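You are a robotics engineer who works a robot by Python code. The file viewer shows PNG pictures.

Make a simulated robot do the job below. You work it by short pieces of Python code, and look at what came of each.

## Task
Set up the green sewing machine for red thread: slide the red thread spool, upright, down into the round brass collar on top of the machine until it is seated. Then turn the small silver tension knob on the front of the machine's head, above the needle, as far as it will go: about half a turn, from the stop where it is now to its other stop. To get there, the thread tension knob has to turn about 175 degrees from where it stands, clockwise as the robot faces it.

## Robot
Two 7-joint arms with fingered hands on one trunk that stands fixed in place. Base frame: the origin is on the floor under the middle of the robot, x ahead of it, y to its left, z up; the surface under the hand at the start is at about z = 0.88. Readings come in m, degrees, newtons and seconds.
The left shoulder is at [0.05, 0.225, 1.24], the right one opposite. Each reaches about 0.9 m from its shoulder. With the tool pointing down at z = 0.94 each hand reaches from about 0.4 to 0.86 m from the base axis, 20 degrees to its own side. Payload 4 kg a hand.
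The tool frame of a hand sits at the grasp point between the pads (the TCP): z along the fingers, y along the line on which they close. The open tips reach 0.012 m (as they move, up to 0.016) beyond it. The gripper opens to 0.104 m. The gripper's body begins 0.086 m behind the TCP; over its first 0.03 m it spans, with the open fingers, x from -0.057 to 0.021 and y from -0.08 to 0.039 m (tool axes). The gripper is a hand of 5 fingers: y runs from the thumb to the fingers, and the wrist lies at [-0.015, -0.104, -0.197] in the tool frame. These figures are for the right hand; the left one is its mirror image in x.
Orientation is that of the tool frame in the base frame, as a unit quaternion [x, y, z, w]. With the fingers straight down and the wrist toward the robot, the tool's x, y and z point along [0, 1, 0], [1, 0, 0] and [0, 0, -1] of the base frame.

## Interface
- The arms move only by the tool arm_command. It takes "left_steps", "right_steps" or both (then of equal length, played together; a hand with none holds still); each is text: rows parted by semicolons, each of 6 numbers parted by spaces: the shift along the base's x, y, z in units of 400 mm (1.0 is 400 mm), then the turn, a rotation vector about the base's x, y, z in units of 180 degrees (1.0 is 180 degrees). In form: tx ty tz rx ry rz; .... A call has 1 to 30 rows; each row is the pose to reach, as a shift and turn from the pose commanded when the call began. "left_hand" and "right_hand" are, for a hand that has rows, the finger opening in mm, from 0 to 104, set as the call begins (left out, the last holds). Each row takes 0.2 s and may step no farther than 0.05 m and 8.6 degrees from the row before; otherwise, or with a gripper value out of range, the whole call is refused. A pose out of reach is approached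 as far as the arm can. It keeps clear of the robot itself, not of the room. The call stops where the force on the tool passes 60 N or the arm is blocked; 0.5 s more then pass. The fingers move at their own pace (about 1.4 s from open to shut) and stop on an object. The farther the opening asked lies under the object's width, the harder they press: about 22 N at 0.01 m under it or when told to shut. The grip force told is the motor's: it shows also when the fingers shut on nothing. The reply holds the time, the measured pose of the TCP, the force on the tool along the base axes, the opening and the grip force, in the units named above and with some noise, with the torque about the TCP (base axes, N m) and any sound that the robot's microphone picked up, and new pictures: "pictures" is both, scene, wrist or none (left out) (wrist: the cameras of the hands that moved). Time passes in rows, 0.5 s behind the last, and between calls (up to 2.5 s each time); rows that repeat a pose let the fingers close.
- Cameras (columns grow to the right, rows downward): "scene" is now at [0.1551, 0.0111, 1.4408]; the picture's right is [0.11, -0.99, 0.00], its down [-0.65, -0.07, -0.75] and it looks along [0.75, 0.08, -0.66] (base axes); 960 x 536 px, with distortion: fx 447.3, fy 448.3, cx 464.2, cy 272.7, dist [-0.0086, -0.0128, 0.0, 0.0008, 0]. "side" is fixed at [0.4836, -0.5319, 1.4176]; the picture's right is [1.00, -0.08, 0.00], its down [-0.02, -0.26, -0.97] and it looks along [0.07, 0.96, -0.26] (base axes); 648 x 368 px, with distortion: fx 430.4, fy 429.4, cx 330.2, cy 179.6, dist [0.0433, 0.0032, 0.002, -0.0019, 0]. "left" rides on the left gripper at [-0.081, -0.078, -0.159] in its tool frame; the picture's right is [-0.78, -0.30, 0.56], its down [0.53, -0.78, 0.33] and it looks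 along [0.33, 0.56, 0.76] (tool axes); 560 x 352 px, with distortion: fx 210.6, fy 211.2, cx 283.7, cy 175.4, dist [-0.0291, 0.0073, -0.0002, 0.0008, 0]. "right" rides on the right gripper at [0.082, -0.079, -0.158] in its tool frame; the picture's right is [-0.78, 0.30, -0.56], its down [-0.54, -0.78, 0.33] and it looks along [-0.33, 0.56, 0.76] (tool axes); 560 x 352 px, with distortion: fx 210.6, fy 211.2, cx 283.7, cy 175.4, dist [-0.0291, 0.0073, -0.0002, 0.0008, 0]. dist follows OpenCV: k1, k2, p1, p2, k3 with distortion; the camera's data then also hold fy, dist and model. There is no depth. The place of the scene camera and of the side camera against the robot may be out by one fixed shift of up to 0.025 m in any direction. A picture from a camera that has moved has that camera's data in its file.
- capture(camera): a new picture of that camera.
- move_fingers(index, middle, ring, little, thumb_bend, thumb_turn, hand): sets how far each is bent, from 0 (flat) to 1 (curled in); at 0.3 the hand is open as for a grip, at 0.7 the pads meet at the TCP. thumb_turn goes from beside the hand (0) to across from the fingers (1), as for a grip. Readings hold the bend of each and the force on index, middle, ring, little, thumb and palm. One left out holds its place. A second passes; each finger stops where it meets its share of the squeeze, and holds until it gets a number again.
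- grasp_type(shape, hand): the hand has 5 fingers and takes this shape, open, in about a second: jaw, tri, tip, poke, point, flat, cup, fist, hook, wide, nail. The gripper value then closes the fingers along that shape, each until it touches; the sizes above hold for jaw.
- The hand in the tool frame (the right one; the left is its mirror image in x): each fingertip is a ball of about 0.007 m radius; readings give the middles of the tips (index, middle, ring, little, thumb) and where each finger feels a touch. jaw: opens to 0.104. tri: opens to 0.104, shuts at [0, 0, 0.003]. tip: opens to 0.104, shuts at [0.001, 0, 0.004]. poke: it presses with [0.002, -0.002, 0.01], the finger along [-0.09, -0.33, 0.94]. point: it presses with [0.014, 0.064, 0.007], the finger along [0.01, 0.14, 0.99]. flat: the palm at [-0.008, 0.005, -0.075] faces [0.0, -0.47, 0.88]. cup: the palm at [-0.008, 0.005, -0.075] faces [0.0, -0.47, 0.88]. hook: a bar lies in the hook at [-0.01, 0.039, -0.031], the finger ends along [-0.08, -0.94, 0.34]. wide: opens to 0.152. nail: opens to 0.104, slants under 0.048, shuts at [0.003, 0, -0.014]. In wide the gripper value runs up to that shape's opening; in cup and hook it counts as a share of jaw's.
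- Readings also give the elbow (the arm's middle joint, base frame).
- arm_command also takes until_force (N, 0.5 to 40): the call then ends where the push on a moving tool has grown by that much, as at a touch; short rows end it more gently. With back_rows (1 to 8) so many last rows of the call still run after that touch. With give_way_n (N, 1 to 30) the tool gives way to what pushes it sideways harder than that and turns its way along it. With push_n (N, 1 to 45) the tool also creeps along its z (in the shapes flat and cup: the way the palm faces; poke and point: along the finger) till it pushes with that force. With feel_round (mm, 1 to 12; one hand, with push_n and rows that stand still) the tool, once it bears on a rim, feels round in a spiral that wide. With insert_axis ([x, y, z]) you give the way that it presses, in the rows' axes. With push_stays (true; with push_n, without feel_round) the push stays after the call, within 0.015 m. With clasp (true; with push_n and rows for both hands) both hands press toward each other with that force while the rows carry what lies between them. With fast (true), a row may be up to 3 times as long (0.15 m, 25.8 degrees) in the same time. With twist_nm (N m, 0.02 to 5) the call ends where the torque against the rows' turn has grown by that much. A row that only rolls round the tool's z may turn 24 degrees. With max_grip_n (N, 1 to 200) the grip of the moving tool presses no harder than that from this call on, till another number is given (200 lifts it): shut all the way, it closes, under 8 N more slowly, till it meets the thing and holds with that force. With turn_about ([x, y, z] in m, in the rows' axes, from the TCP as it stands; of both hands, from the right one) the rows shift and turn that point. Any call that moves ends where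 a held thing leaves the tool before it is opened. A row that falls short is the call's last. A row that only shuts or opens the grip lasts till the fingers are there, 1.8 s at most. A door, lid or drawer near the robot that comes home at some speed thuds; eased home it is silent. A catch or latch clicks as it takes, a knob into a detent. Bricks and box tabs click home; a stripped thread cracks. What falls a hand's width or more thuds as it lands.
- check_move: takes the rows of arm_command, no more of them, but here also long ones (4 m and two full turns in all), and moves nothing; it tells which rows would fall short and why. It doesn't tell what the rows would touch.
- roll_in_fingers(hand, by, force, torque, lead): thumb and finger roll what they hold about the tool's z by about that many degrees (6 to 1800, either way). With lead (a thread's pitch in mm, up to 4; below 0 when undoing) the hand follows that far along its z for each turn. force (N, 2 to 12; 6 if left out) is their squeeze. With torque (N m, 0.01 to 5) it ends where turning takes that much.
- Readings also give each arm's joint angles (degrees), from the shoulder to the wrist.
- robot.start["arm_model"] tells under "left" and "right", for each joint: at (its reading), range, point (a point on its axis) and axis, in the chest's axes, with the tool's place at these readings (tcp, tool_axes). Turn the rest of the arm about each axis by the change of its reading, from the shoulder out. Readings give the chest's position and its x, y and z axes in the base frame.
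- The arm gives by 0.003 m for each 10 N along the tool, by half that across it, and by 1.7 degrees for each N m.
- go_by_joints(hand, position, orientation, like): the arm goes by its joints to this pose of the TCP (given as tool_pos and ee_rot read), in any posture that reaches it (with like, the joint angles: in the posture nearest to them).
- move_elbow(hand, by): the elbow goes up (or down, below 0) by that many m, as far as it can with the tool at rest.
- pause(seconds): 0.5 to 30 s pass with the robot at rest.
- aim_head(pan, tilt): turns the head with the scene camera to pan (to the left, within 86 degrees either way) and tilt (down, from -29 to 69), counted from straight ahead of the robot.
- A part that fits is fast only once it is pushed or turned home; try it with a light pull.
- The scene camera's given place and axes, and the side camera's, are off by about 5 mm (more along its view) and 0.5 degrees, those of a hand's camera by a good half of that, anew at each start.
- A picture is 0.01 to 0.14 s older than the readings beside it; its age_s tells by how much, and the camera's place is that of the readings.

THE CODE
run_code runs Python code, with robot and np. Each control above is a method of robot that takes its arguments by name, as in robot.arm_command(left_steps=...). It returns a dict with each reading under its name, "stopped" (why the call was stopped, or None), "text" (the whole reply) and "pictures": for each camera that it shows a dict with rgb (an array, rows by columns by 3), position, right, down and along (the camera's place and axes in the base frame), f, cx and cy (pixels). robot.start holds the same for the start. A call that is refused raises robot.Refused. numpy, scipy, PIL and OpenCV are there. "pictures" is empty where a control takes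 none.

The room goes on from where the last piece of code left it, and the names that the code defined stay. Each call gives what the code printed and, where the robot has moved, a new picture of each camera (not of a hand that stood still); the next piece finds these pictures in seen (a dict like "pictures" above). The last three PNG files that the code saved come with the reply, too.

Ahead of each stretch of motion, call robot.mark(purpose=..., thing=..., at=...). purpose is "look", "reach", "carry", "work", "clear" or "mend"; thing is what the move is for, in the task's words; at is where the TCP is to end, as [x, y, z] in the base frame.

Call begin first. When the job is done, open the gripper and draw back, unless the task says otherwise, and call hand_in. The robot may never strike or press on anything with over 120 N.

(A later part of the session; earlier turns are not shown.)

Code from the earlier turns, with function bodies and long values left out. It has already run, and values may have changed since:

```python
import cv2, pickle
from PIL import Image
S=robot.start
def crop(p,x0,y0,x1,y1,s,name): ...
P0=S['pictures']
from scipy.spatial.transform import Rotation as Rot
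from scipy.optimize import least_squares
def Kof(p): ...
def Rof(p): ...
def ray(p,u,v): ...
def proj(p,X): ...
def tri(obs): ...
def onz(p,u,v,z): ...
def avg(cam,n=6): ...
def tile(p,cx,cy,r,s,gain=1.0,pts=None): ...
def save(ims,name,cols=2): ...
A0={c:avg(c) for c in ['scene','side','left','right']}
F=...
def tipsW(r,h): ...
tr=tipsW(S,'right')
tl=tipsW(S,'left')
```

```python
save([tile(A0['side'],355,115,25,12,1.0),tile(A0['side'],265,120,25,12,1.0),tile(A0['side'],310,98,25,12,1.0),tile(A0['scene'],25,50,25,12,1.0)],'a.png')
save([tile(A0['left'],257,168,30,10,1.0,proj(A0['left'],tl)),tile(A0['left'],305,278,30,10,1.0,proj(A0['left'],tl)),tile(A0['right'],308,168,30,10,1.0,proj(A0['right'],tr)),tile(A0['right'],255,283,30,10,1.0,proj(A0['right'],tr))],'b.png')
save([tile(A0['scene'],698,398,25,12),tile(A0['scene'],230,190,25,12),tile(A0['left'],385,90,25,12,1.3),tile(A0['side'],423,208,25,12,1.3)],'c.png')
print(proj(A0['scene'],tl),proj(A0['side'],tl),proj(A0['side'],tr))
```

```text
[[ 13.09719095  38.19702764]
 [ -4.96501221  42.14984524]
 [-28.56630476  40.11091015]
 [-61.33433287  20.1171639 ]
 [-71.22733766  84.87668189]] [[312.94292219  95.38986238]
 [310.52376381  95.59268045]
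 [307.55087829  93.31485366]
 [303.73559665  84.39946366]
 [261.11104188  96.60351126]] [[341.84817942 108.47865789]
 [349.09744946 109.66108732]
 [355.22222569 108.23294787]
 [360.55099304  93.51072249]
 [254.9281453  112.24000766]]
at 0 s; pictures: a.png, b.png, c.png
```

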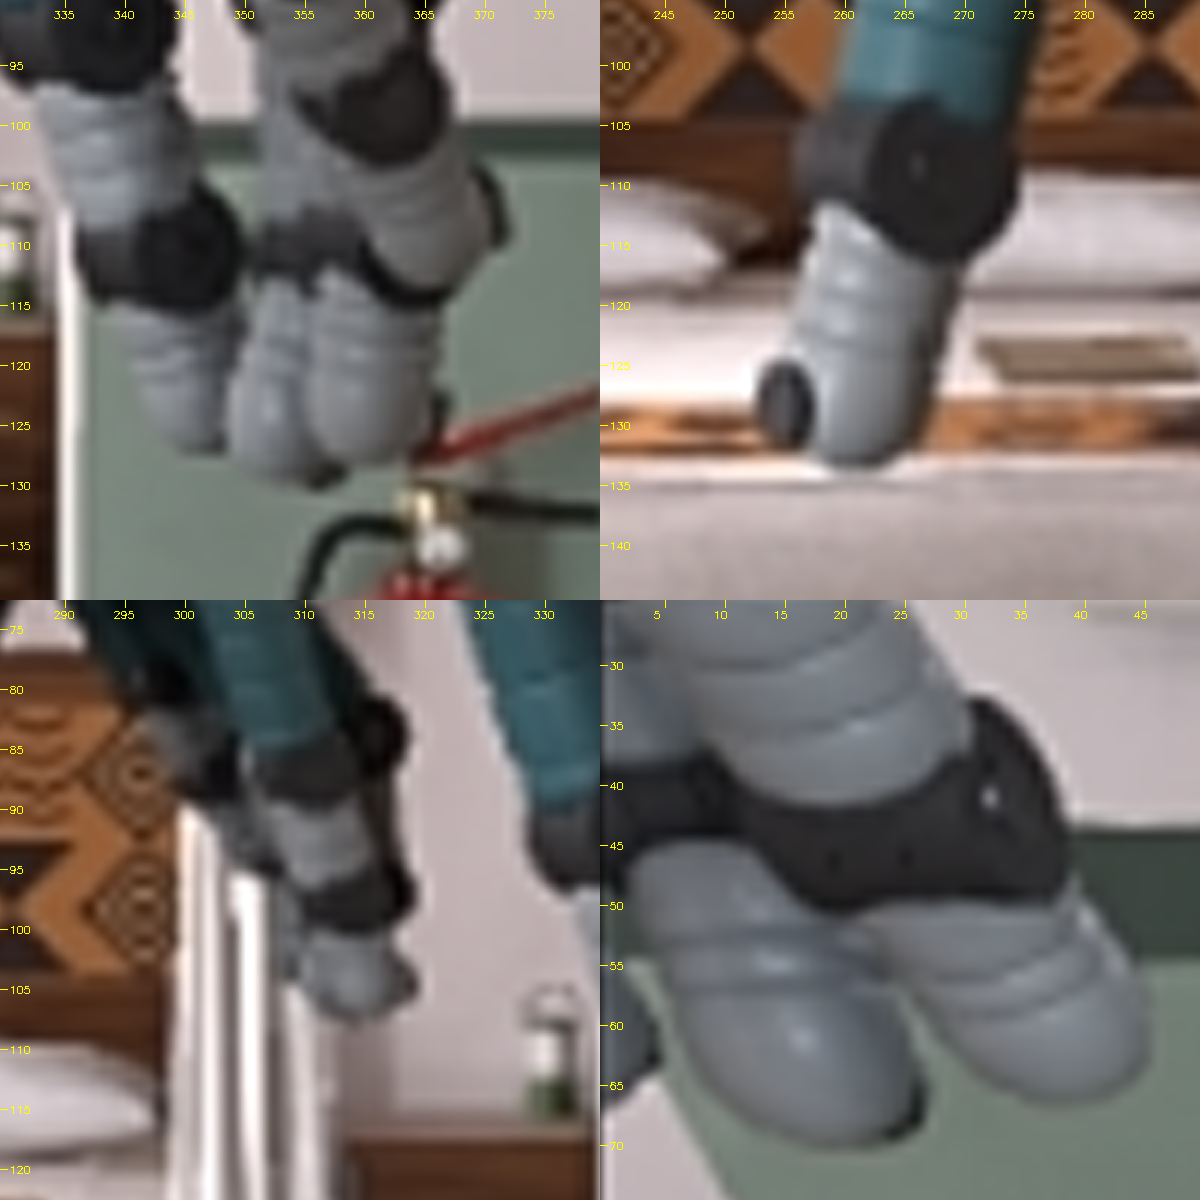

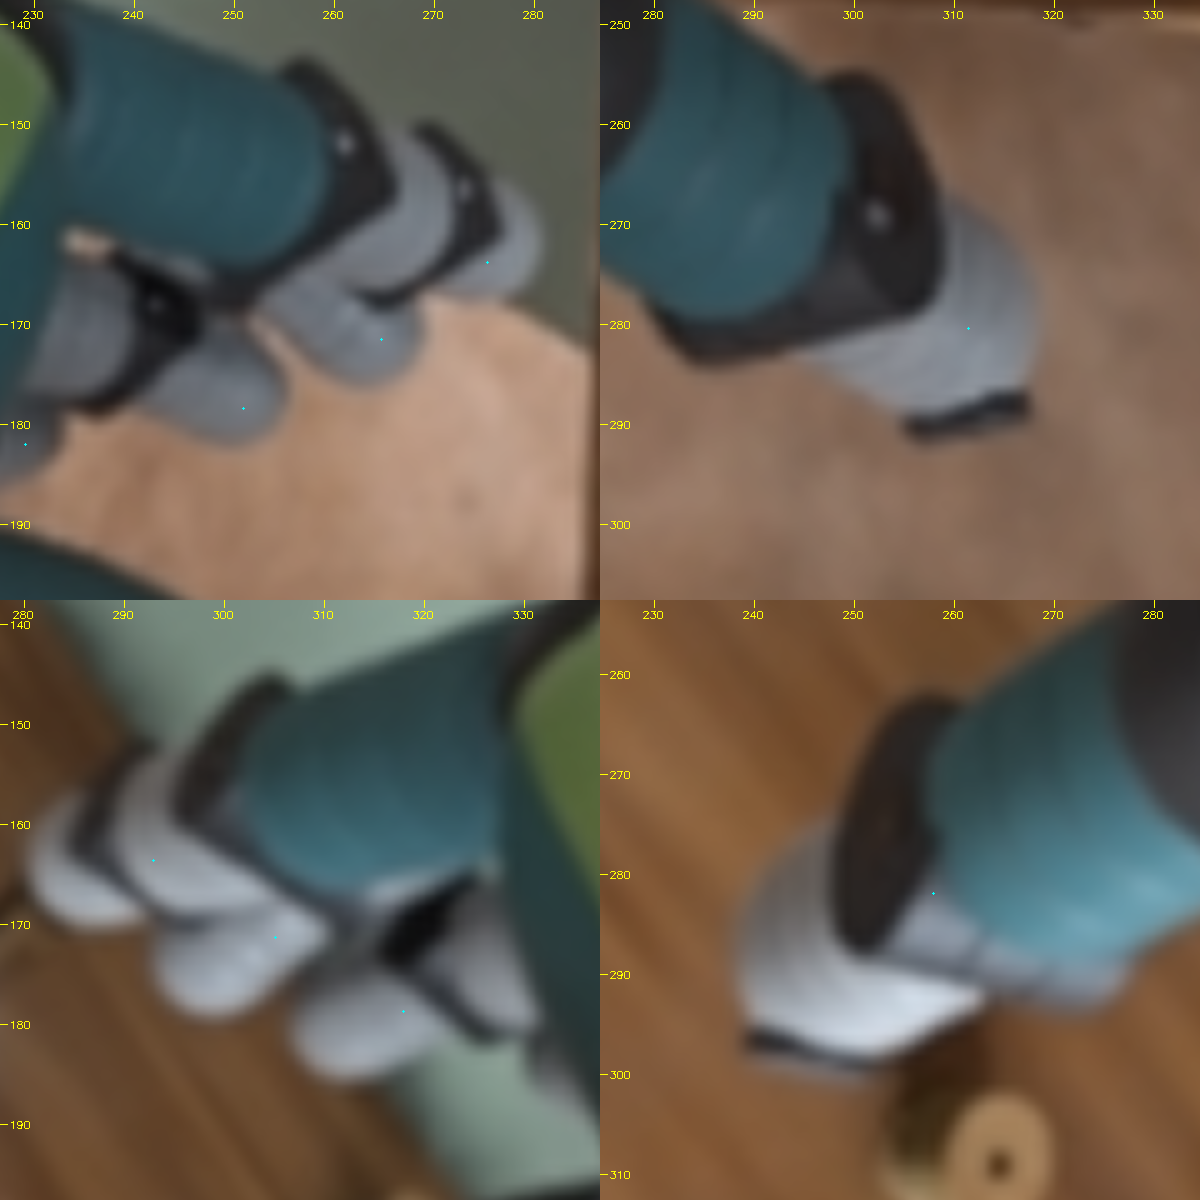

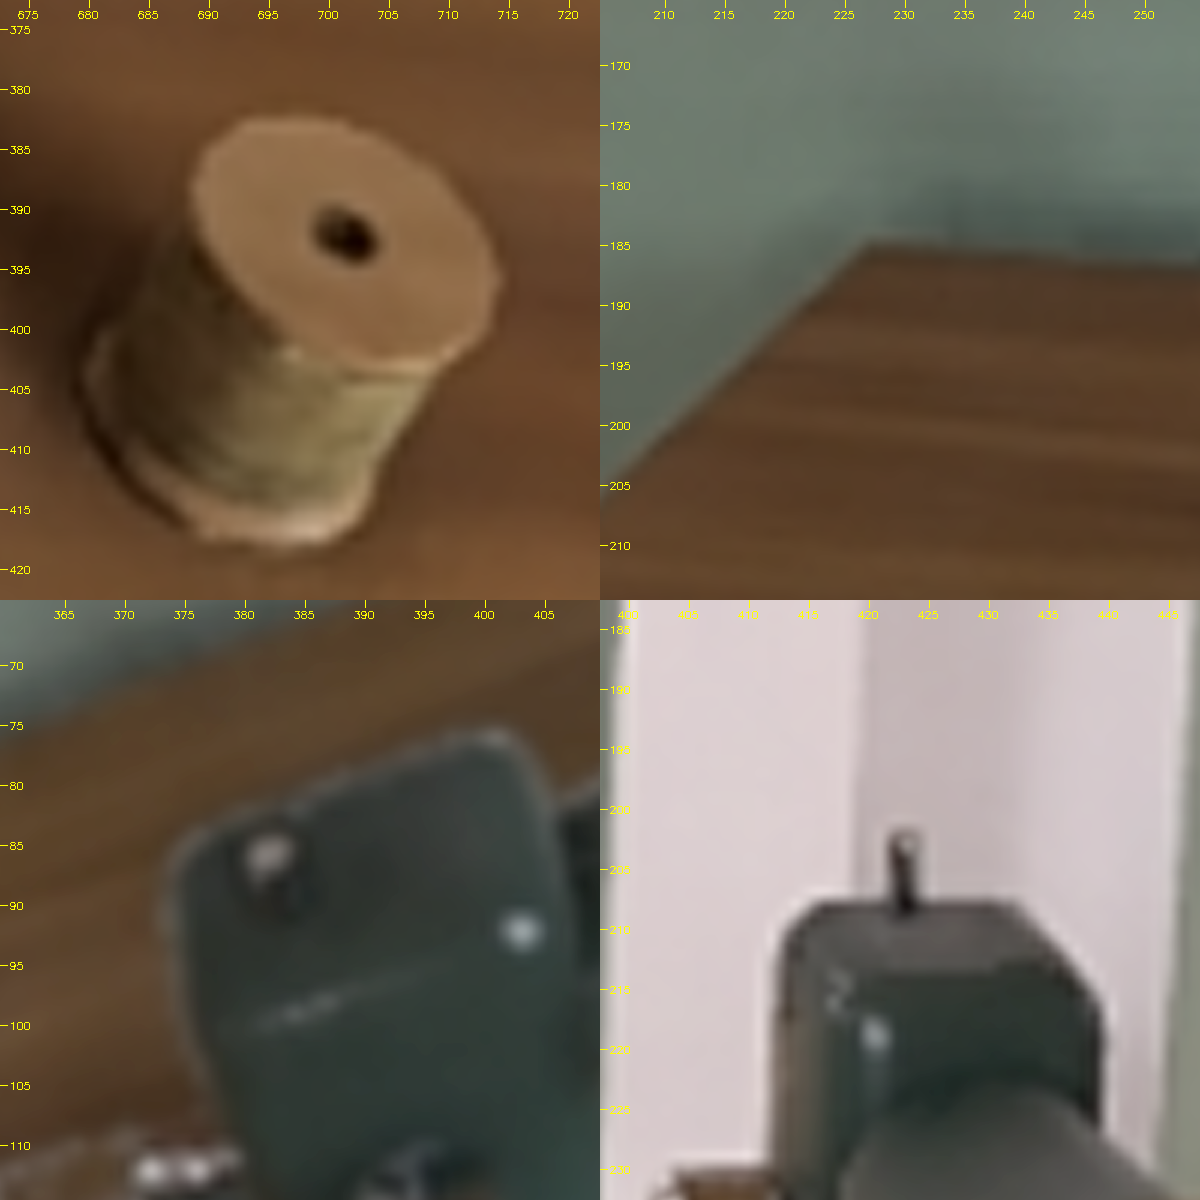

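```python
np.set_printoptions(precision=4,suppress=True,linewidth=150)
F.update({
'screwL':{'scene':(255.2,297.3),'side':(369.0,276.2),'left':(369.4,176.7),'right':(131.8,89.6)},
'plFL':{'scene':(303.5,270.5),'side':(404.3,285.4),'left':(387.0,147.3),'right':(171.0,98.5)},
'plFR':{'scene':(336.2,273.7),'side':(409.8,299.6),'left':(411.6,141.3),'right':(182.5,115.3)},
'plBR':{'side':(437.2,299.4),'left':(408.0,122.5),'right':(199.5,108.8)},
'bedFL':{'scene':(273.8,293.0),'side':(377.3,280.7),'left':(378.8,169.3),'right':(144.5,95.0)},
'pin':{'scene':(297.4,154.6),'side':(423.0,202.2),'left':(382.0,85.7),'right':(202.0,49.6)},
'screwR':{'scene':(497.8,324.5),'right':(222.0,209.0)},
'bedFR':{'scene':(488.5,314.7),'right':(222.8,201.0)},
'olive':{'scene':(701.5,392.2),'right':(264.5,309.0)},
})
# observations: (name, cam, picture, uv, sigma)
OBS=[(n,c,A0[c],uv,0.5 if n!='knob' else 1.0) for n,o in F.items() for c,uv in o.items()]
KN=[ # known points
(tr[0],'scene',A0['scene'],(499.5,46.3),1.5),(tr[1],'scene',A0['scene'],(518.5,46.3),1.5),(tr[2],'scene',A0['scene'],(537.8,39.8),1.5),(tr[4],'scene',A0['scene'],(570.5,93),2),
(tl[0],'scene',A0['scene'],(36,59),2),(tl[1],'scene',A0['scene'],(17,62),2),
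(tr[0],'side',A0['side'],(345.8,122.5),1.2),(tr[1],'side',A0['side'],(353.7,125),1.2),(tr[2],'side',A0['side'],(360,123.2),1.2),(tr[3],'side',A0['side'],(365.3,108.5),1.2),(tr[4],'side',A0['side'],(261.3,128),1.2),
(tl[0],'side',A0['side'],(315.2,104),1.2),
(tl[0],'left',A0['left'],(274.7,161.7),1.2),(tl[1],'left',A0['left'],(263.3,170.7),1.2),(tl[2],'left',A0['left'],(249.7,176.7),1.2),(tl[4],'left',A0['left'],(309.7,279.5),1.5),
(tr[0],'right',A0['right'],(286.5,164.5),1.2),(tr[1],'right',A0['right'],(299,173.7),1.2),(tr[2],'right',A0['right'],(312.2,180),1.2),(tr[4],'right',A0['right'],(247.8,288.5),1.5),
]
CI={'scene':0,'side':1,'left':2,'right':3}
def corr(p,c,x=None):
    x=CAL if x is None else x
    i=3+6*CI[c];R=Rof(p);q=dict(p)
    q['position']=np.array(p['position'])+R.T@x[i:i+3]+(x[:3] if CI[c]<2 else 0)
    R2=Rot.from_rotvec(x[i+3:i+6]).as_matrix()@R
    q['right'],q['down'],q['along']=R2
    return q
def BA():
    names=sorted({o[0] for o in OBS})
    X0=np.array([tri([(o[2],*o[3]) for o in OBS if o[0]==n])[0] for n in names])
    sg=np.array([0.015]*3+([0.004,0.004,0.007]+[np.radians(.4)]*3)*2+([0.003,0.003,0.004]+[np.radians(.35)]*3)*2)
    def res(x):
        r=[x[:27]/sg];X=x[27:].reshape(-1,3)
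        for n,c,p,uv,s in OBS: r.append((proj(corr(p,c,x),X[names.index(n)])[0]-uv)/s)
        for Xk,c,p,uv,s in KN: r.append((proj(corr(p,c,x),Xk)[0]-uv)/s)
        return np.concatenate(r)
    s=least_squares(res,np.r_[np.zeros(27),X0.ravel()],x_scale=0.005,loss='soft_l1',f_scale=2)
    cov=np.linalg.inv(s.jac.T@s.jac);sd=np.sqrt(np.diag(cov))
    r=s.fun[27:].reshape(-1,2)
    print('rms',np.sqrt((r**2).mean()))
    for o,e in zip(OBS+KN,r):
        if np.abs(e).max()>2: print('big',o[0],o[1],e*o[4])
    print(s.x[:3]);print(s.x[3:27].reshape(4,6))
    W={n:s.x[27+3*i:30+3*i] for i,n in enumerate(names)}
    for i,n in enumerate(names): print(n,W[n],sd[27+3*i:30+3*i])
    return s.x[:27],W
CAL,W=BA()
```

```text
rms 0.4347402075551968
[-0.0062  0.0038  0.0173]
[[-0.0005 -0.0009 -0.0033 -0.0025 -0.0038  0.0029]
 [-0.0002  0.0004 -0.0004 -0.0019 -0.0017  0.0035]
 [ 0.0014  0.0008  0.0003  0.0021  0.0016 -0.0003]
 [ 0.0056 -0.0022  0.0055  0.0027 -0.0062  0.0045]]
bedFL [0.6642 0.3947 0.9331] [0.0025 0.0023 0.0035]
bedFR [0.6461 0.0262 0.9392] [0.004  0.0013 0.0052]
collar [0.7414 0.1315 1.1508] [0.0019 0.0011 0.0018]
knob [0.7029 0.3243 1.0798] [0.0026 0.002  0.0028]
olive [ 0.5447 -0.2825  0.9223] [0.0039 0.0043 0.0068]
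pin [0.7448 0.3315 1.1503] [0.0022 0.0015 0.002 ]
plBR [0.7799 0.2998 0.9361] [0.0029 0.002  0.0035]
plFL [0.722  0.3628 0.9364] [0.0027 0.0021 0.0035]
plFR [0.7198 0.3023 0.936 ] [0.0026 0.0018 0.0033]
screwL [0.6484 0.4208 0.9331] [0.0024 0.0024 0.0035]
screwR [0.6311 0.0101 0.9344] [0.0038 0.0013 0.0053]
spool [0.5484 0.2379 0.9212] [0.0018 0.0014 0.0031]
at 0 s; pictures: none, as the robot has not moved
```

```python
C0={c:corr(A0[c],c) for c in A0}
def circ(c,r,ax=(0,0,1),n=40):
    ax=np.array(ax,float);ax/=np.linalg.norm(ax)
    a=np.cross(ax,[0,1,0.1]);a/=np.linalg.norm(a);b=np.cross(ax,a)
    t=np.linspace(0,2*np.pi,n,endpoint=False)
    return np.array(c)+r*(np.outer(np.cos(t),a)+np.outer(np.sin(t),b))
sp=W['spool'];co=W['collar'];kn=W['knob']
M=np.vstack([circ(sp,0.0165),circ(sp-[0,0,0.042],0.0165)])
Mc=np.vstack([circ(co,0.0185),circ(co,0.0225),circ(co-[0,0,0.014],0.0185),circ(co-[0,0,0.025],0.0225)])
d=W['screwL']-W['screwR'];print(np.degrees(np.arctan2(d[1],d[0])));d=W['bedFL']-W['bedFR'];print(np.degrees(np.arctan2(d[1],d[0])))
kax=np.array([np.cos(np.radians(-2.6)),np.sin(np.radians(-2.6)),0])
Mk=np.vstack([circ(kn,0.009,kax),circ(kn+0.022*kax,0.009,kax)])
save([tile(A0['scene'],345,367,25,12,1,proj(C0['scene'],M)),tile(A0['side'],335,335,25,12,1,proj(C0['side'],M)),tile(A0['left'],462,205,25,12,1,proj(C0['left'],M)),tile(A0['right'],140,165,25,12,1,proj(C0['right'],M))],'a.png')
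save([tile(A0['scene'],428,170,25,12,1.3,proj(C0['scene'],Mc)),tile(A0['side'],455,245,25,12,1.3,proj(C0['side'],Mc)),tile(A0['left'],527,37,30,10,1.3,proj(C0['left'],Mc)),tile(A0['right'],254,123,25,12,1.3,proj(C0['right'],Mc))],'b.png')
save([tile(A0['scene'],303,207,15,20,1.3,proj(C0['scene'],Mk)),tile(A0['side'],410,232,15,20,1.3,proj(C0['side'],Mk)),tile(A0['left'],395,117,15,20,1.3,proj(C0['left'],Mk)),tile(A0['right'],188,75,15,20,1.3,proj(C0['right'],Mk))],'c.png')
```

```text
87.5860283516265
87.20063375515204
at 0 s; pictures: a.png, b.png, c.png
```

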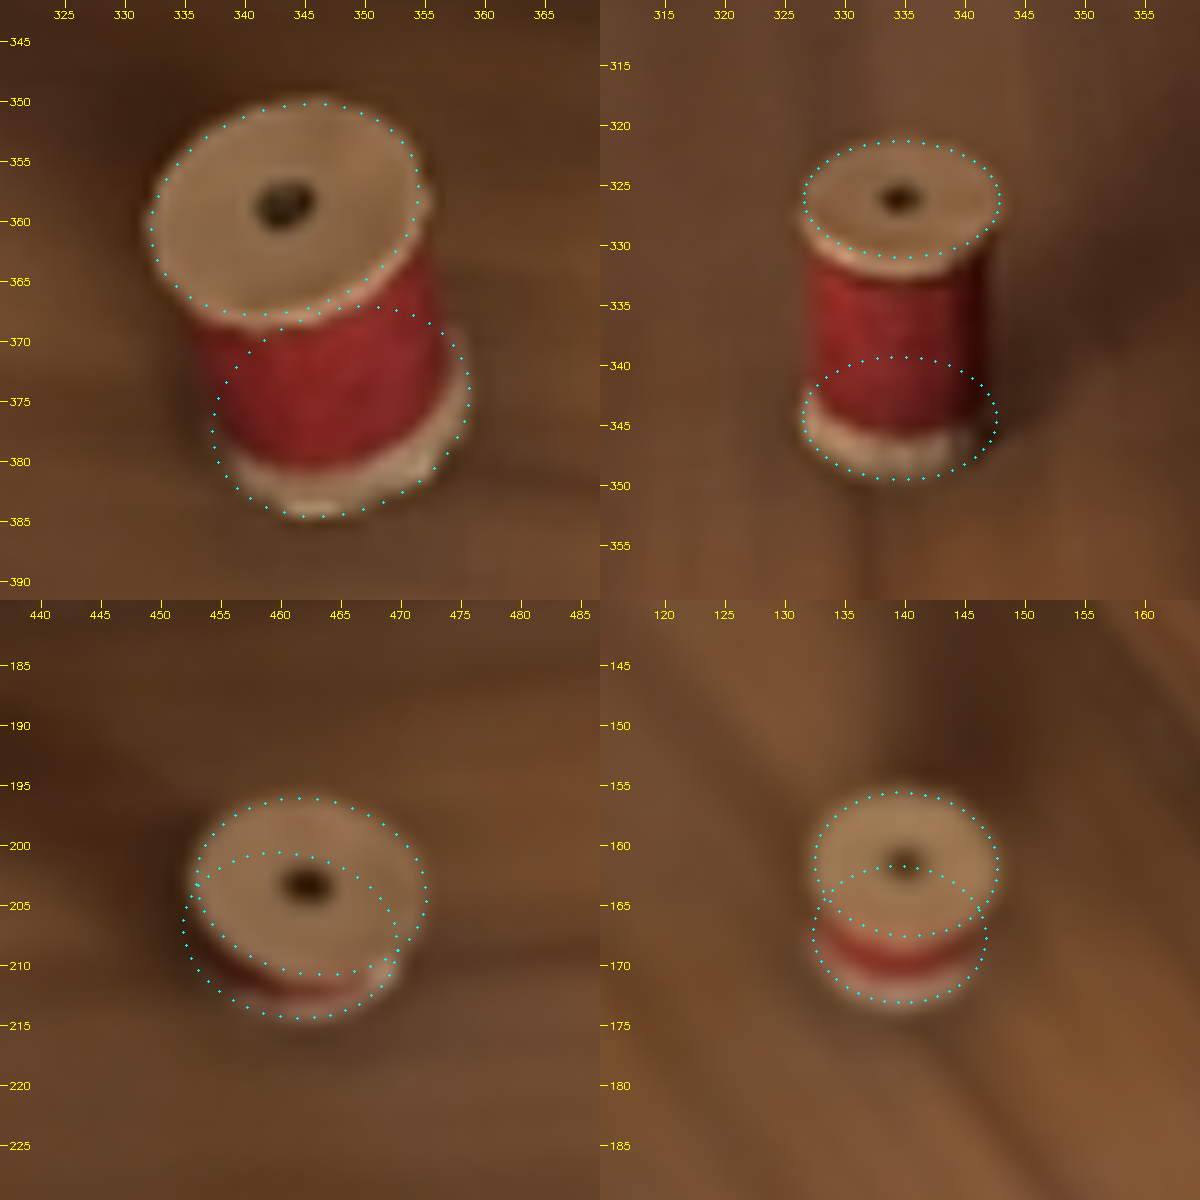

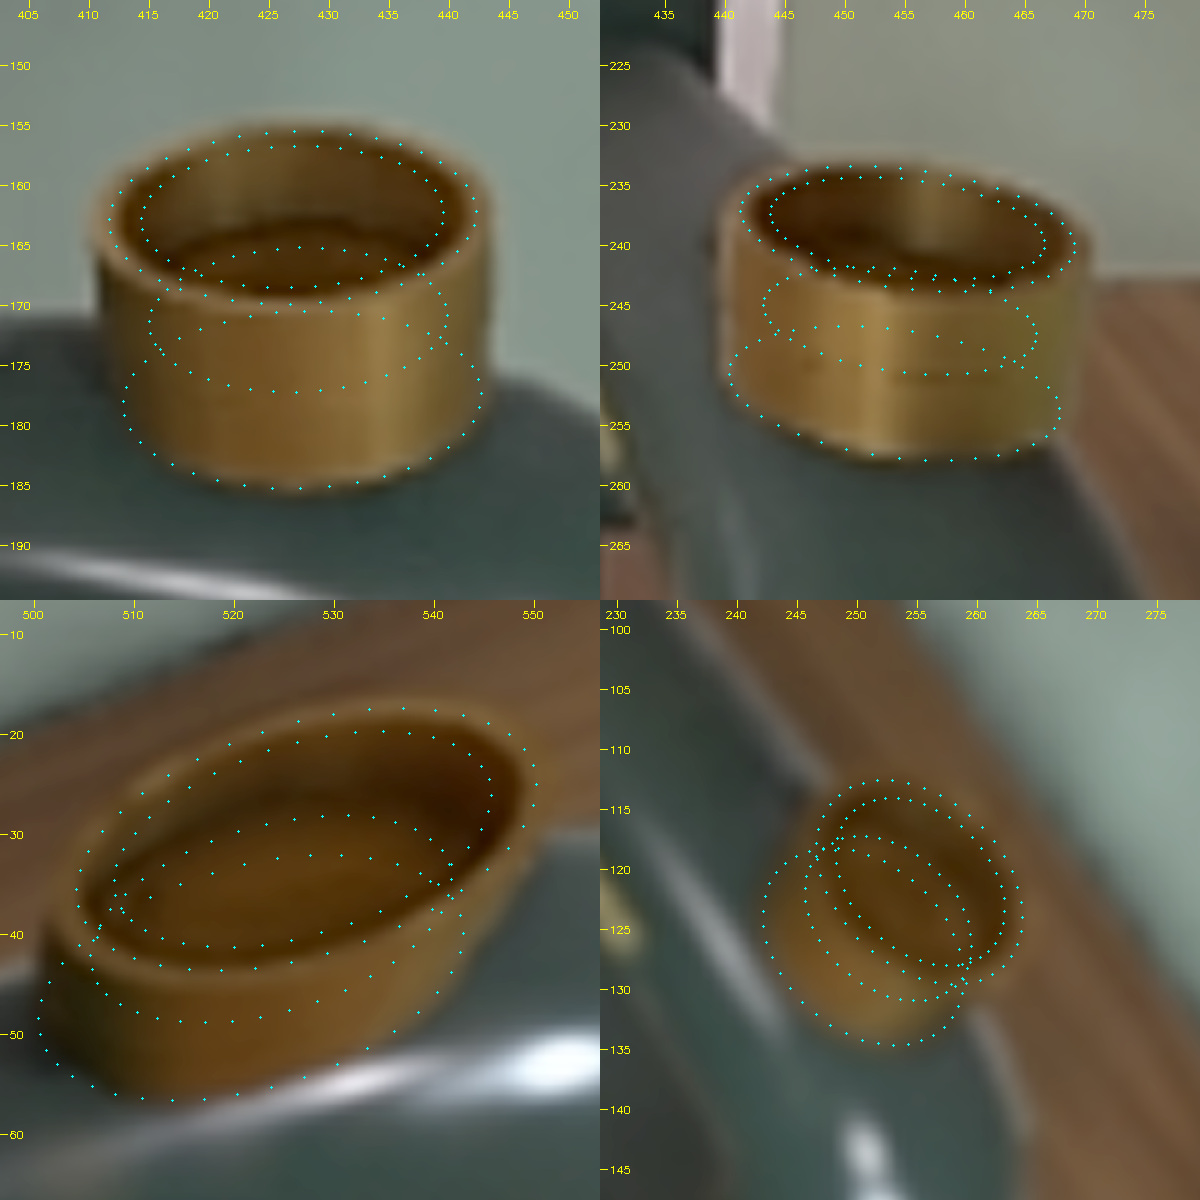

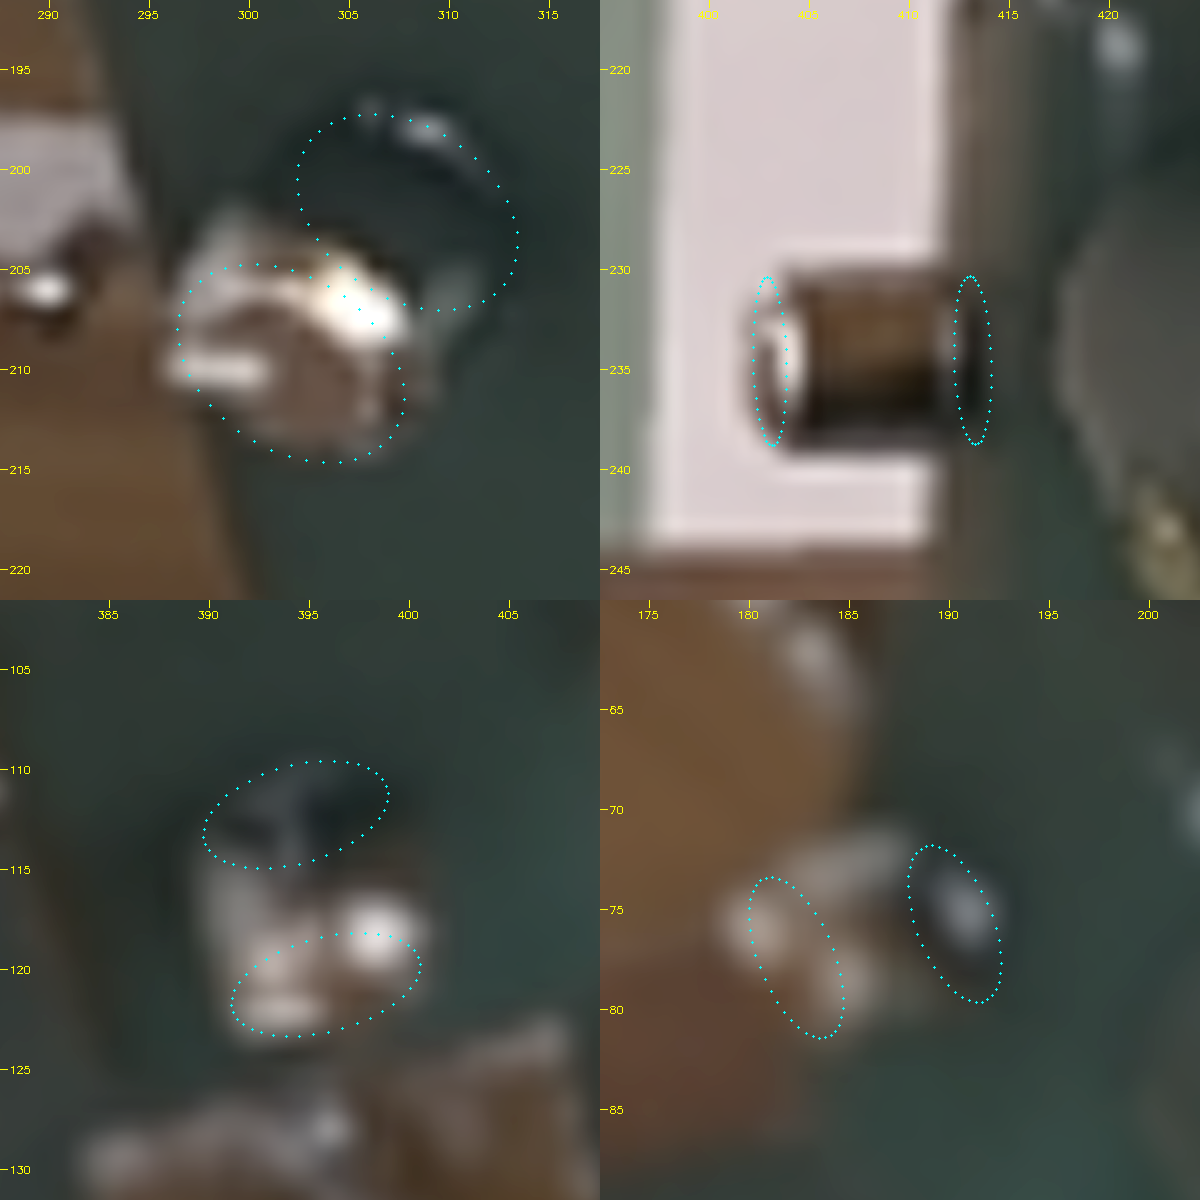

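```python
print('shelf corner',tri([(C0['side'],405,69),(C0['left'],122,80)]),tri([(C0['side'],405,60),(C0['left'],111,72)]))
print('table corners',onz(C0['scene'],24,385,0.879),onz(C0['scene'],226.7,184.7,0.879),onz(C0['scene'],900,507,0.879))
print('base corners',onz(C0['scene'],245.5,303.5,0.932),onz(C0['scene'],505,335,0.932))
def Ryaw(deg): return Rot.from_euler('z',deg,degrees=True)*Rot.from_matrix(np.array([[0,1,0],[1,0,0],[0,0,-1.]]).T)
def rows_from(p0,R0,poses):
    out=[]
    for p,R in poses:
        out.append(' '.join('%.5f'%v for v in np.r_[(np.array(p)-p0)/0.4,(R*R0.inv()).as_rotvec()/np.pi]))
    return '; '.join(out)
def Rknob(roll):
    # roll 0: fingers on the left, thumb on the right; positive = clockwise seen from the robot
    z=kax;y=np.cross([0,0,1],z);x=np.cross(y,z)
    return Rot.from_rotvec(np.radians(roll)*z)*Rot.from_matrix(np.array([x,y,z]).T)
cp=np.array(S['left_tool_pos']);cR=Rot.from_quat(S['left_ee_rot'])
for roll in [0,20,40]:
    seq=[([0.548,0.238,0.98],Ryaw(0)),([0.548,0.238,0.911],Ryaw(0)),([0.57,0.22,1.2],Ryaw(0)),([0.741,0.131,1.21],Ryaw(-5)),([0.741,0.131,1.171],Ryaw(-5)),([0.72,0.14,1.23],Ryaw(-5)),([0.62,0.25,1.18],Ryaw(0)),(kn-0.05*kax,Rknob(roll)),(kn+0.006*kax,Rknob(roll))]
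    print(roll,robot.check_move(left_steps=rows_from(cp,cR,seq))['text'])
```

```text
shelf corner (array([0.8237, 0.8574, 1.4229]), [array([ 0.2, -0.5]), array([0.6, 0.6])]) (array([0.8192, 0.8461, 1.4493]), [array([ 0.1, -0.2]), array([0.3, 0.3])])
table corners [0.4718 0.7388 0.879 ] [1.0871 0.7239 0.879 ] [ 0.4239 -0.5138  0.879 ]
base corners [0.6342 0.4314 0.932 ] [ 0.6126 -0.0022  0.932 ]
0 left hand would fall short: row 4, 5, 6, 7, 8, 9 (row 4: joint 1, 2 at its end (1 is at the shoulder); short by 0.069 m and 1.0 degrees; another posture of the arm reaches the last pose)
left fingertips at the last pose, as now bent (base frame): [[0.713, 0.381, 1.086], [0.714, 0.382, 1.069], [0.71, 0.383, 1.052], [0.691, 0.381, 1.037], [0.707, 0.264, 1.08]]
20 left hand would fall short: row 4, 5, 6, 7, 8, 9 (row 4: joint 1, 2 at its end (1 is at the shoulder); short by 0.069 m and 1.0 degrees; another posture of the arm reaches the last pose)
left fingertips at the last pose, as now bent (base frame): [[0.713, 0.375, 1.105], [0.714, 0.382, 1.089], [0.71, 0.389, 1.074], [0.691, 0.392, 1.059], [0.707, 0.268, 1.06]]
40 left hand would fall short: row 4, 5, 6, 7, 8, 9 (row 4: joint 1, 2 at its end (1 is at the shoulder); short by 0.069 m and 1.0 degrees; another posture of the arm reaches the last pose)
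left fingertips at the last pose, as now bent (base frame): [[0.712, 0.364, 1.122], [0.714, 0.375, 1.109], [0.71, 0.387, 1.097], [0.692, 0.395, 1.083], [0.707, 0.278, 1.042]]
at 0 s; pictures: scene, side
```

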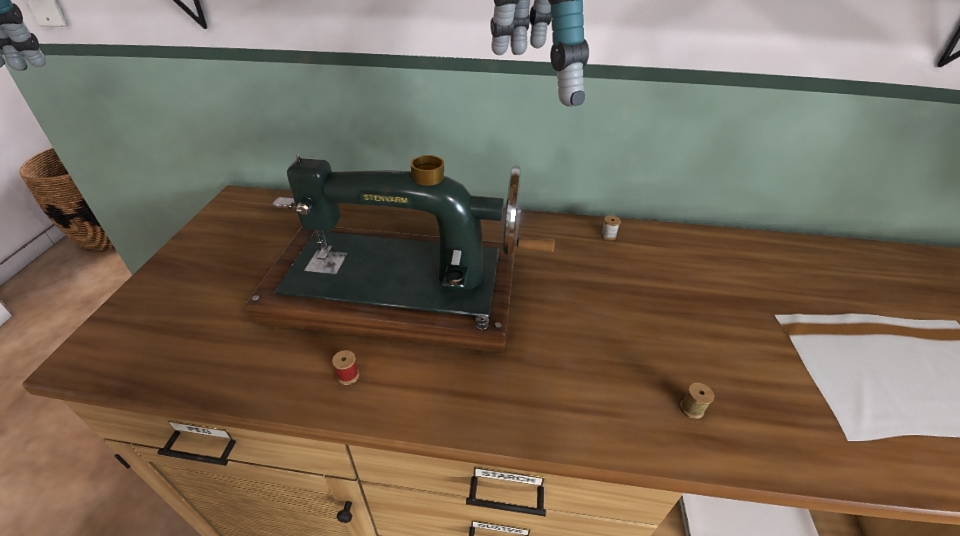

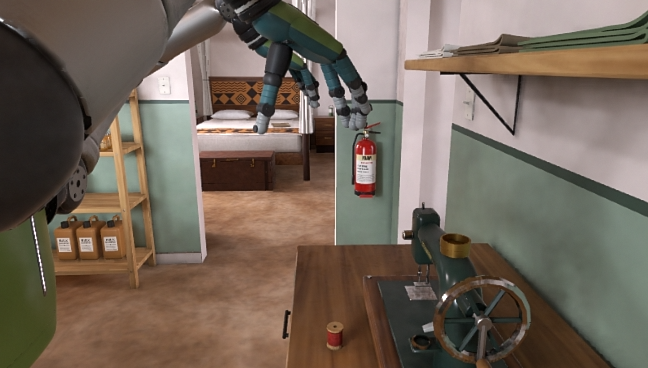

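```python
AM=S['arm_model']['left'];CH=np.array(S['chest position'])
q0=np.array(AM['at']);RNG=np.array(AM['range'])
def fk(q,am=AM):
    R=np.eye(3);t=np.zeros(3);pts=[]
    for i in range(7):
        p=np.array(am['point'][i]);a=np.array(am['axis'][i]);a=a/np.linalg.norm(a)
        pts.append(R@p+t+CH)
        Ri=Rot.from_rotvec(a*np.radians(q[i]-am['at'][i])).as_matrix()
        t=R@(p-Ri@p)+t;R=R@Ri
    return R@np.array(am['tcp'])+t+CH,Rot.from_matrix(R@np.array(am['tool_axes']).T),np.array(pts)
def ik(p,R,qs,ez=None,w=1e-4):
    def r(q):
        P,Q,pts=fk(q)
        e=[(P-p)*100,(Q*R.inv()).as_rotvec()*30,(q-qs)*w]
        if ez is not None: e.append([(pts[3][2]-ez)*5])
        return np.concatenate(e)
    s=least_squares(r,np.clip(qs,RNG[:,0]+1,RNG[:,1]-1),bounds=(RNG[:,0],RNG[:,1]))
    P,Q,pts=fk(s.x)
    return s.x,np.linalg.norm(P-p),np.degrees((Q*R.inv()).magnitude()),pts[3]
qn=np.array([50,35,-50,80,80,-60,40.])
np.set_printoptions(precision=3)
for name,p,R,ezs in [('pre',[0.548,0.238,1.0],Ryaw(0),[1.05,1.1,1.15,1.2]),('spool',[0.548,0.238,0.911],Ryaw(0),[1.0,1.05,1.1,1.15]),('mid',[0.6,0.2,1.2],Ryaw(0),[1.1,1.15,1.2,1.25]),('collar+',[0.741,0.131,1.21],Ryaw(-5),[1.2,1.25,1.3]),('collar',[0.741,0.131,1.17],Ryaw(-5),[1.2,1.25,1.3])]+[('knob%d'%r,kn+0.006*kax,Rknob(r),[1.0,1.1,1.2]) for r in [0,30,60,90]]:
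    for ez in ezs:
        q,e,a,el=ik(np.array(p),R,qn,ez);print(name,ez,q.round(0),round(e,4),round(a,1),el)
```

```text
pre 1.05 [ 40.  44. -33. 116.  37. -91.  41.] 0.0 0.0 [0.23  0.458 1.05 ]
pre 1.1 [ 49.  51. -47. 116.  43. -84.  49.] 0.0 0.0 [0.234 0.489 1.1  ]
pre 1.15 [ 62.  57. -63. 116.  47. -77.  55.] 0.0 0.0 [0.238 0.507 1.15 ]
pre 1.2 [ 78.  59. -82. 116.  51. -70.  62.] 0.0 0.0 [0.242 0.515 1.2  ]
spool 1.0 [ 27.  39. -30. 112.  27. -82.  36.] 0.0 0.0 [0.192 0.438 1.   ]
spool 1.05 [ 36.  48. -44. 112.  33. -76.  47.] 0.0 0.0 [0.206 0.475 1.05 ]
spool 1.1 [ 48.  54. -61. 112.  36. -70.  55.] 0.0 0.0 [0.221 0.497 1.1  ]
spool 1.15 [ 63.  57. -80. 112.  39. -64.  64.] 0.0 0.0 [0.237 0.508 1.15 ]
mid 1.1 [  68.   24.  -26.   99.   37. -115.   31.] 0.0001 0.0 [0.356 0.361 1.135]
mid 1.15 [  70.   28.  -31.   99.   42. -112.   35.] 0.0 0.0 [0.351 0.381 1.15 ]
mid 1.2 [  79.   37.  -47.   99.   55. -103.   43.] 0.0 0.0 [0.335 0.426 1.2  ]
mid 1.25 [ 90.  43. -64.  99.  64. -93.  49.] 0.0 0.0 [0.318 0.452 1.25 ]
collar+ 1.2 [ 81.   5. -25.  58.  23. -96.  14.] 0.0 0.0 [0.398 0.248 1.2  ]
collar+ 1.25 [ 90.  16. -54.  58.  51. -87.  26.] 0.0 0.0 [0.391 0.308 1.25 ]
collar+ 1.3 [100.  21. -77.  58.  69. -77.  32.] 0.0 0.0 [0.379 0.33  1.3  ]
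collar 1.2 [ 81.  14. -43.  61.  40. -89.  24.] 0.0 0.0 [0.391 0.298 1.2  ]
collar 1.25 [ 90.  21. -66.  61.  58. -80.  31.] 0.0 0.0 [0.384 0.331 1.25 ]
collar 1.3 [100.  23. -86.  61.  74. -71.  36.] 0.0 0.0 [0.375 0.343 1.3  ]
knob0 1.0 [ 34.  33. -38.  95. -39. -70. 165.] 0.0 0.0 [0.234 0.403 1.   ]
knob0 1.1 [ 41.  38. -49.  95. -34. -75. 172.] 0.0002 0.0 [0.246 0.429 1.032]
knob0 1.2 [ 41.  38. -49.  95. -34. -75. 172.] 0.0004 0.1 [0.246 0.429 1.033]
knob30 1.0 [  25.  -18.   25.   90. -135.   -6.  172.] 0.0001 0.0 [0.21  0.126 0.943]
knob30 1.1 [  25.  -18.   25.   90. -135.   -6.  172.] 0.0002 0.1 [0.21  0.125 0.944]
knob30 1.2 [  25.  -18.   25.   90. -135.   -6.  172.] 0.0004 0.1 [0.211 0.125 0.944]
knob60 1.0 [ 33. -23.  45.  84. -70.  33.  74.] 0.0001 0.0 [0.242 0.101 0.973]
knob60 1.1 [ 33. -23.  45.  84. -71.  33.  74.] 0.0003 0.0 [0.242 0.101 0.973]
knob60 1.2 [ 33. -23.  45.  84. -71.  33.  74.] 0.0005 0.0 [0.242 0.101 0.973]
knob90 1.0 [ 28.  39. -33.  80.  65.  41. -24.] 0.0 0.0 [0.195 0.436 1.   ]
knob90 1.1 [ 52.  51. -78.  80.  94.  64. -29.] 0.0 0.0 [0.239 0.485 1.1  ]
knob90 1.2 [  84.   46. -129.   80.  118.   85.  -22.] 0.0 0.0 [0.301 0.467 1.2  ]
at 0 s; pictures: none, as the robot has not moved
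```

```python
qpre,e,a,el=ik(np.array([0.545,0.238,1.0]),Ryaw(0),qn,1.12);print(qpre)
for s in np.linspace(0,1,11):
    P,Q,pts=fk(q0+(qpre-q0)*s);print(round(s,1),P,Q.as_matrix()[:,2],pts[3],pts[5])
rng=np.random.default_rng(0)
for r in [45,60,75,90,105,120]:
    for ez in [1.03,1.1]:
        q,e,a,el=ik(kn+0.006*kax,Rknob(r),np.array([35,40,-40,80,70,45,-20.]),ez);print(r,ez,q.round(0),round(e,4),round(a,1),el,fk(q)[2][5])
```

```text
[ 53.632  54.087 -52.632 116.262  44.938 -81.456  51.73 ]
0.0 [0.464 0.42  1.352] [ 0. -0. -1.] [0.084 0.523 1.421] [0.361 0.395 1.549]
0.1 [0.456 0.471 1.313] [-0.    -0.024 -1.   ] [0.067 0.543 1.386] [0.356 0.442 1.511]
0.2 [0.45  0.506 1.266] [-0.011 -0.051 -0.999] [0.058 0.558 1.347] [0.355 0.476 1.467]
0.3 [0.45  0.524 1.215] [-0.028 -0.08  -0.996] [0.056 0.569 1.307] [0.359 0.496 1.418]
0.4 [0.456 0.523 1.163] [-0.048 -0.104 -0.993] [0.063 0.574 1.266] [0.369 0.501 1.368]
0.5 [0.467 0.505 1.114] [-0.069 -0.119 -0.99 ] [0.077 0.574 1.228] [0.383 0.489 1.321]
0.6 [0.483 0.471 1.072] [-0.084 -0.122 -0.989] [0.099 0.569 1.193] [0.4   0.463 1.28 ]
0.7 [0.502 0.425 1.039] [-0.09  -0.111 -0.99 ] [0.127 0.558 1.164] [0.418 0.423 1.247]
0.8 [0.52  0.369 1.017] [-0.081 -0.084 -0.993] [0.16  0.543 1.142] [0.432 0.373 1.222]
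0.9 [0.535 0.305 1.004] [-0.053 -0.046 -0.998] [0.196 0.523 1.127] [0.44  0.315 1.206]
1.0 [0.545 0.238 1.   ] [-0. -0. -1.] [0.233 0.499 1.12 ] [0.441 0.253 1.197]
45 1.03 [ 38.  41. -53.  87. 113.  65. -21.] 0.0 0.0 [0.229 0.442 1.03 ] [0.509 0.27  0.995]
45 1.1 [ 56.  47. -81.  87. 126.  78. -13.] 0.0 0.0 [0.264 0.465 1.1  ] [0.509 0.27  0.995]
60 1.03 [ 37.  42. -52.  84. 102.  60. -24.] 0.0 0.0 [0.221 0.448 1.03 ] [0.51  0.294 0.982]
60 1.1 [ 55.  48. -82.  84. 116.  74. -19.] 0.0 0.0 [0.257 0.471 1.1  ] [0.51  0.294 0.982]
75 1.03 [ 35.  43. -49.  82.  89.  54. -26.] 0.0 0.0 [0.214 0.454 1.03 ] [0.511 0.321 0.975]
75 1.1 [ 54.  49. -81.  82. 105.  70. -24.] 0.0 0.0 [0.249 0.478 1.1  ] [0.511 0.321 0.975]
90 1.03 [ 33.  44. -45.  80.  76.  48. -27.] 0.0 0.0 [0.206 0.459 1.03 ] [0.513 0.348 0.975]
90 1.1 [ 52.  51. -78.  80.  94.  64. -29.] 0.0 0.0 [0.239 0.485 1.1  ] [0.513 0.348 0.975]
105 1.03 [ 32.  45. -41.  79.  60.  42. -26.] 0.0 0.0 [0.199 0.463 1.03 ] [0.514 0.375 0.983]
105 1.1 [ 50.  53. -73.  79.  82.  56. -33.] 0.0 0.0 [0.228 0.493 1.1  ] [0.514 0.375 0.983]
120 1.03 [ 31.  46. -35.  79.  41.  36. -21.] 0.0 0.0 [0.193 0.467 1.03 ] [0.515 0.398 0.997]
120 1.1 [ 48.  55. -68.  79.  68.  48. -35.] 0.0 0.0 [0.217 0.5   1.1  ] [0.515 0.398 0.997]
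at 0 s; pictures: none, as the robot has not moved
```

```python
np.set_printoptions(precision=4)
def show(r,h='left'):
    print('t',r['t'],'stopped',r['stopped'])
    for k in ['tool_pos','ee_rot','force','moment','grip_width','gripper_force','shape','finger forces','fingertips','joint angles','elbow']: print(' ',k,r.get(h+'_'+k))
robot.mark(purpose='reach',thing='red thread spool',at=[0.548,0.238,0.911])
r=robot.grasp_type(shape='tri',hand='left');show(r)
r=robot.go_by_joints(hand='left',position=[0.545,0.238,1.0],orientation=list(Ryaw(0).as_quat()),like=[float(v) for v in qpre]);print(r['text'])
```

```text
t 0.9 stopped None
  tool_pos [0.4645, 0.4212, 1.3521]
  ee_rot [0.559, 0.829, 0.0, 0.0]
  force [-1.2, 0.6, -0.7]
  moment [-0.01, 0.03, 0.01]
  grip_width 0.102
  gripper_force 0.0
  shape tri
  finger forces [0.0, 0.1, 0.0, 0.0, 0.0, 0.0]
  fingertips [[-0.0091, 0.0578, 0.0027], [0.0089, 0.0598, 0.0038], [0.0251, -0.0081, -0.05], [0.0372, -0.0089, -0.0562], [-0.0002, -0.0588, 0.0021]]
  joint angles [-5.5, 119.7, 36.8, 99.5, 99.3, -85.3, 45.8]
  elbow [0.0856, 0.5254, 1.4237]
t: 4.3
left_tool_pos: [0.5442, 0.2358, 0.9996]
left_ee_rot: [0.708, 0.706, 0.0, 0.001]
left_force: [-0.4, 0.2, 0.2]
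left_moment: [0.01, 0.01, -0.01]
left_grip_width: 0.102
left_gripper_force: 0.1
left_shape: tri
left_bend: [0.31, 0.3, 0.95, 0.96, 0.3, 0.97]
left_finger forces: [0.0, 0.1, 0.0, 0.0, 0.0, 0.0]
left_fingertips: [[-0.0091, 0.0578, 0.0027], [0.0089, 0.0598, 0.0038], [0.0244, -0.0073, -0.0557], [0.0371, -0.0074, -0.0627], [-0.0003, -0.06, 0.0018]]
left_joint angles: [51.7, 53.2, -50.2, 116.2, 44.2, -82.2, 50.5]
left_elbow: [0.2334, 0.4971, 1.1096]
right_tool_pos: [0.4904, 0.0002, 1.3649]
right_ee_rot: [0.561, 0.828, 0.001, 0.0]
right_force: [0.4, 0.4, 0.2]
right_moment: [0.02, 0.01, 0.01]
right_grip_width: 0.1036
right_gripper_force: 0.1
right_shape: jaw
right_bend: [0.3, 0.3, 0.3, 0.3, 0.3, 0.97]
right_finger forces: [0.0, 0.0, 0.0, 0.0, 0.0, 0.0]
right_fingertips: [[0.0059, 0.058, 0.0035], [-0.0111, 0.0594, 0.0035], [-0.0276, 0.0589, 0.0002], [-0.0427, 0.0573, -0.0185], [0.0001, -0.0592, 0.0021]]
right_joint angles: [119.4, 22.1, -71.9, 91.2, 89.9, -94.0, 50.7]
right_elbow: [0.3338, -0.3391, 1.4074]
chest position: [0.0005, -0.0003, 1.2396]
chest axes: [[1.0, 0.0, 0.0], [0.0, 1.0, 0.0], [0.0, 0.0, 1.0]]
head pan, tilt: [6.0, 41.2]
at 4 s; pictures: scene, left, side
```

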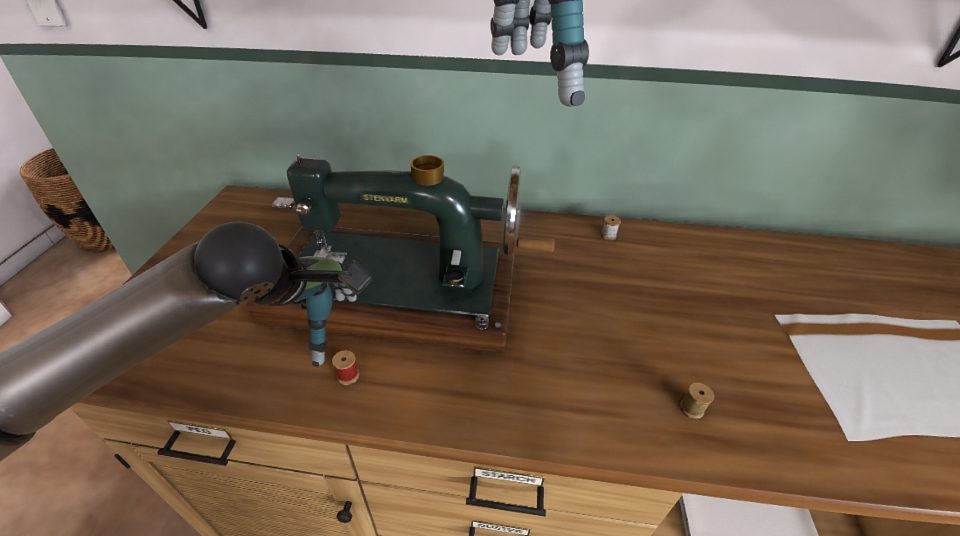

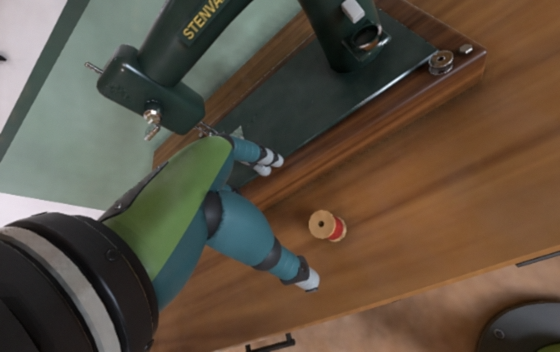

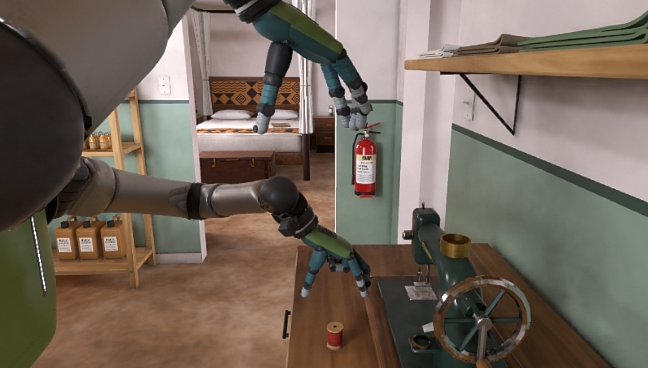

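```python
A1={c:avg(c) for c in ['scene','side','left']}
r1=robot.capture(camera='left');show(r1)
C1={c:corr(A1[c],c) for c in A1}
t1=tipsW(r1,'left')
def tl_(c,X,r=15,s=20,g=1.2,A=None,pts=None):
    A=A or A1
    pc=corr(A[c],c);uv=proj(pc,X)
    m=uv.mean(0)
    return tile(A[c],m[0],m[1],r,s,g,uv if pts is None else proj(pc,pts))
save([tl_('left',W['spool'],25,12),tl_('left',W['knob'],25,12),tl_('left',W['screwR'],25,12,pts=[W['screwR'],W['bedFR']]),tl_('left',W['pin'],25,12)],'a.png')
save([tl_('scene',t1[4]),tl_('scene',t1[:2]),tl_('side',t1[4]),tl_('side',t1[:2])],'b.png')
```

```text
Traceback (most recent call last):
  File "code11", line 3, in <module>
    r1=robot.capture(camera='left');show(r1)
                                    ~~~~^^^^
  File "code10", line 4, in show
    print('t',r['t'],'stopped',r['stopped'])
              ~^^^^^
KeyError: 't'
at 4 s; pictures: none, as the robot has not moved
```

```python
print(r1.keys(),r1['text'])
r1=r
C1={c:corr(A1[c],c) for c in A1}
t1=tipsW(r1,'left')
def campose(p,h='left'):
    return p['position']
R1=Rot.from_quat(r1['left_ee_rot']);print(A1['left']['position'],np.array(r1['left_tool_pos'])+R1.apply([-0.081,-0.078,-0.159]))
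R0_=Rot.from_quat(S['left_ee_rot']);print(A0['left']['position'],np.array(S['left_tool_pos'])+R0_.apply([-0.081,-0.078,-0.159]))
def tl_(c,X,r=15,s=20,g=1.2,A=None,pts=None):
    A=A or A1
    pc=corr(A[c],c);uv=proj(pc,X)
    m=uv.mean(0)
    return tile(A[c],m[0],m[1],r,s,g,uv if pts is None else proj(pc,pts))
save([tl_('left',W['spool'],25,12),tl_('left',W['knob'],25,12),tl_('left',W['screwR'],50,6,pts=[W['screwR'],W['bedFR']]),tl_('left',W['pin'],25,12)],'a.png')
save([tl_('scene',t1[4]),tl_('scene',t1[:2]),tl_('side',t1[4]),tl_('side',t1[:2])],'b.png')
```

```text
dict_keys(['stopped', 'text', 'taken', 'pictures']) taken
[0.4656 0.1567 1.1595] [0.4657 0.1552 1.1586]
[0.4208 0.3166 1.5121] [0.4224 0.3168 1.5112]
at 4 s; pictures: a.png, b.png
```

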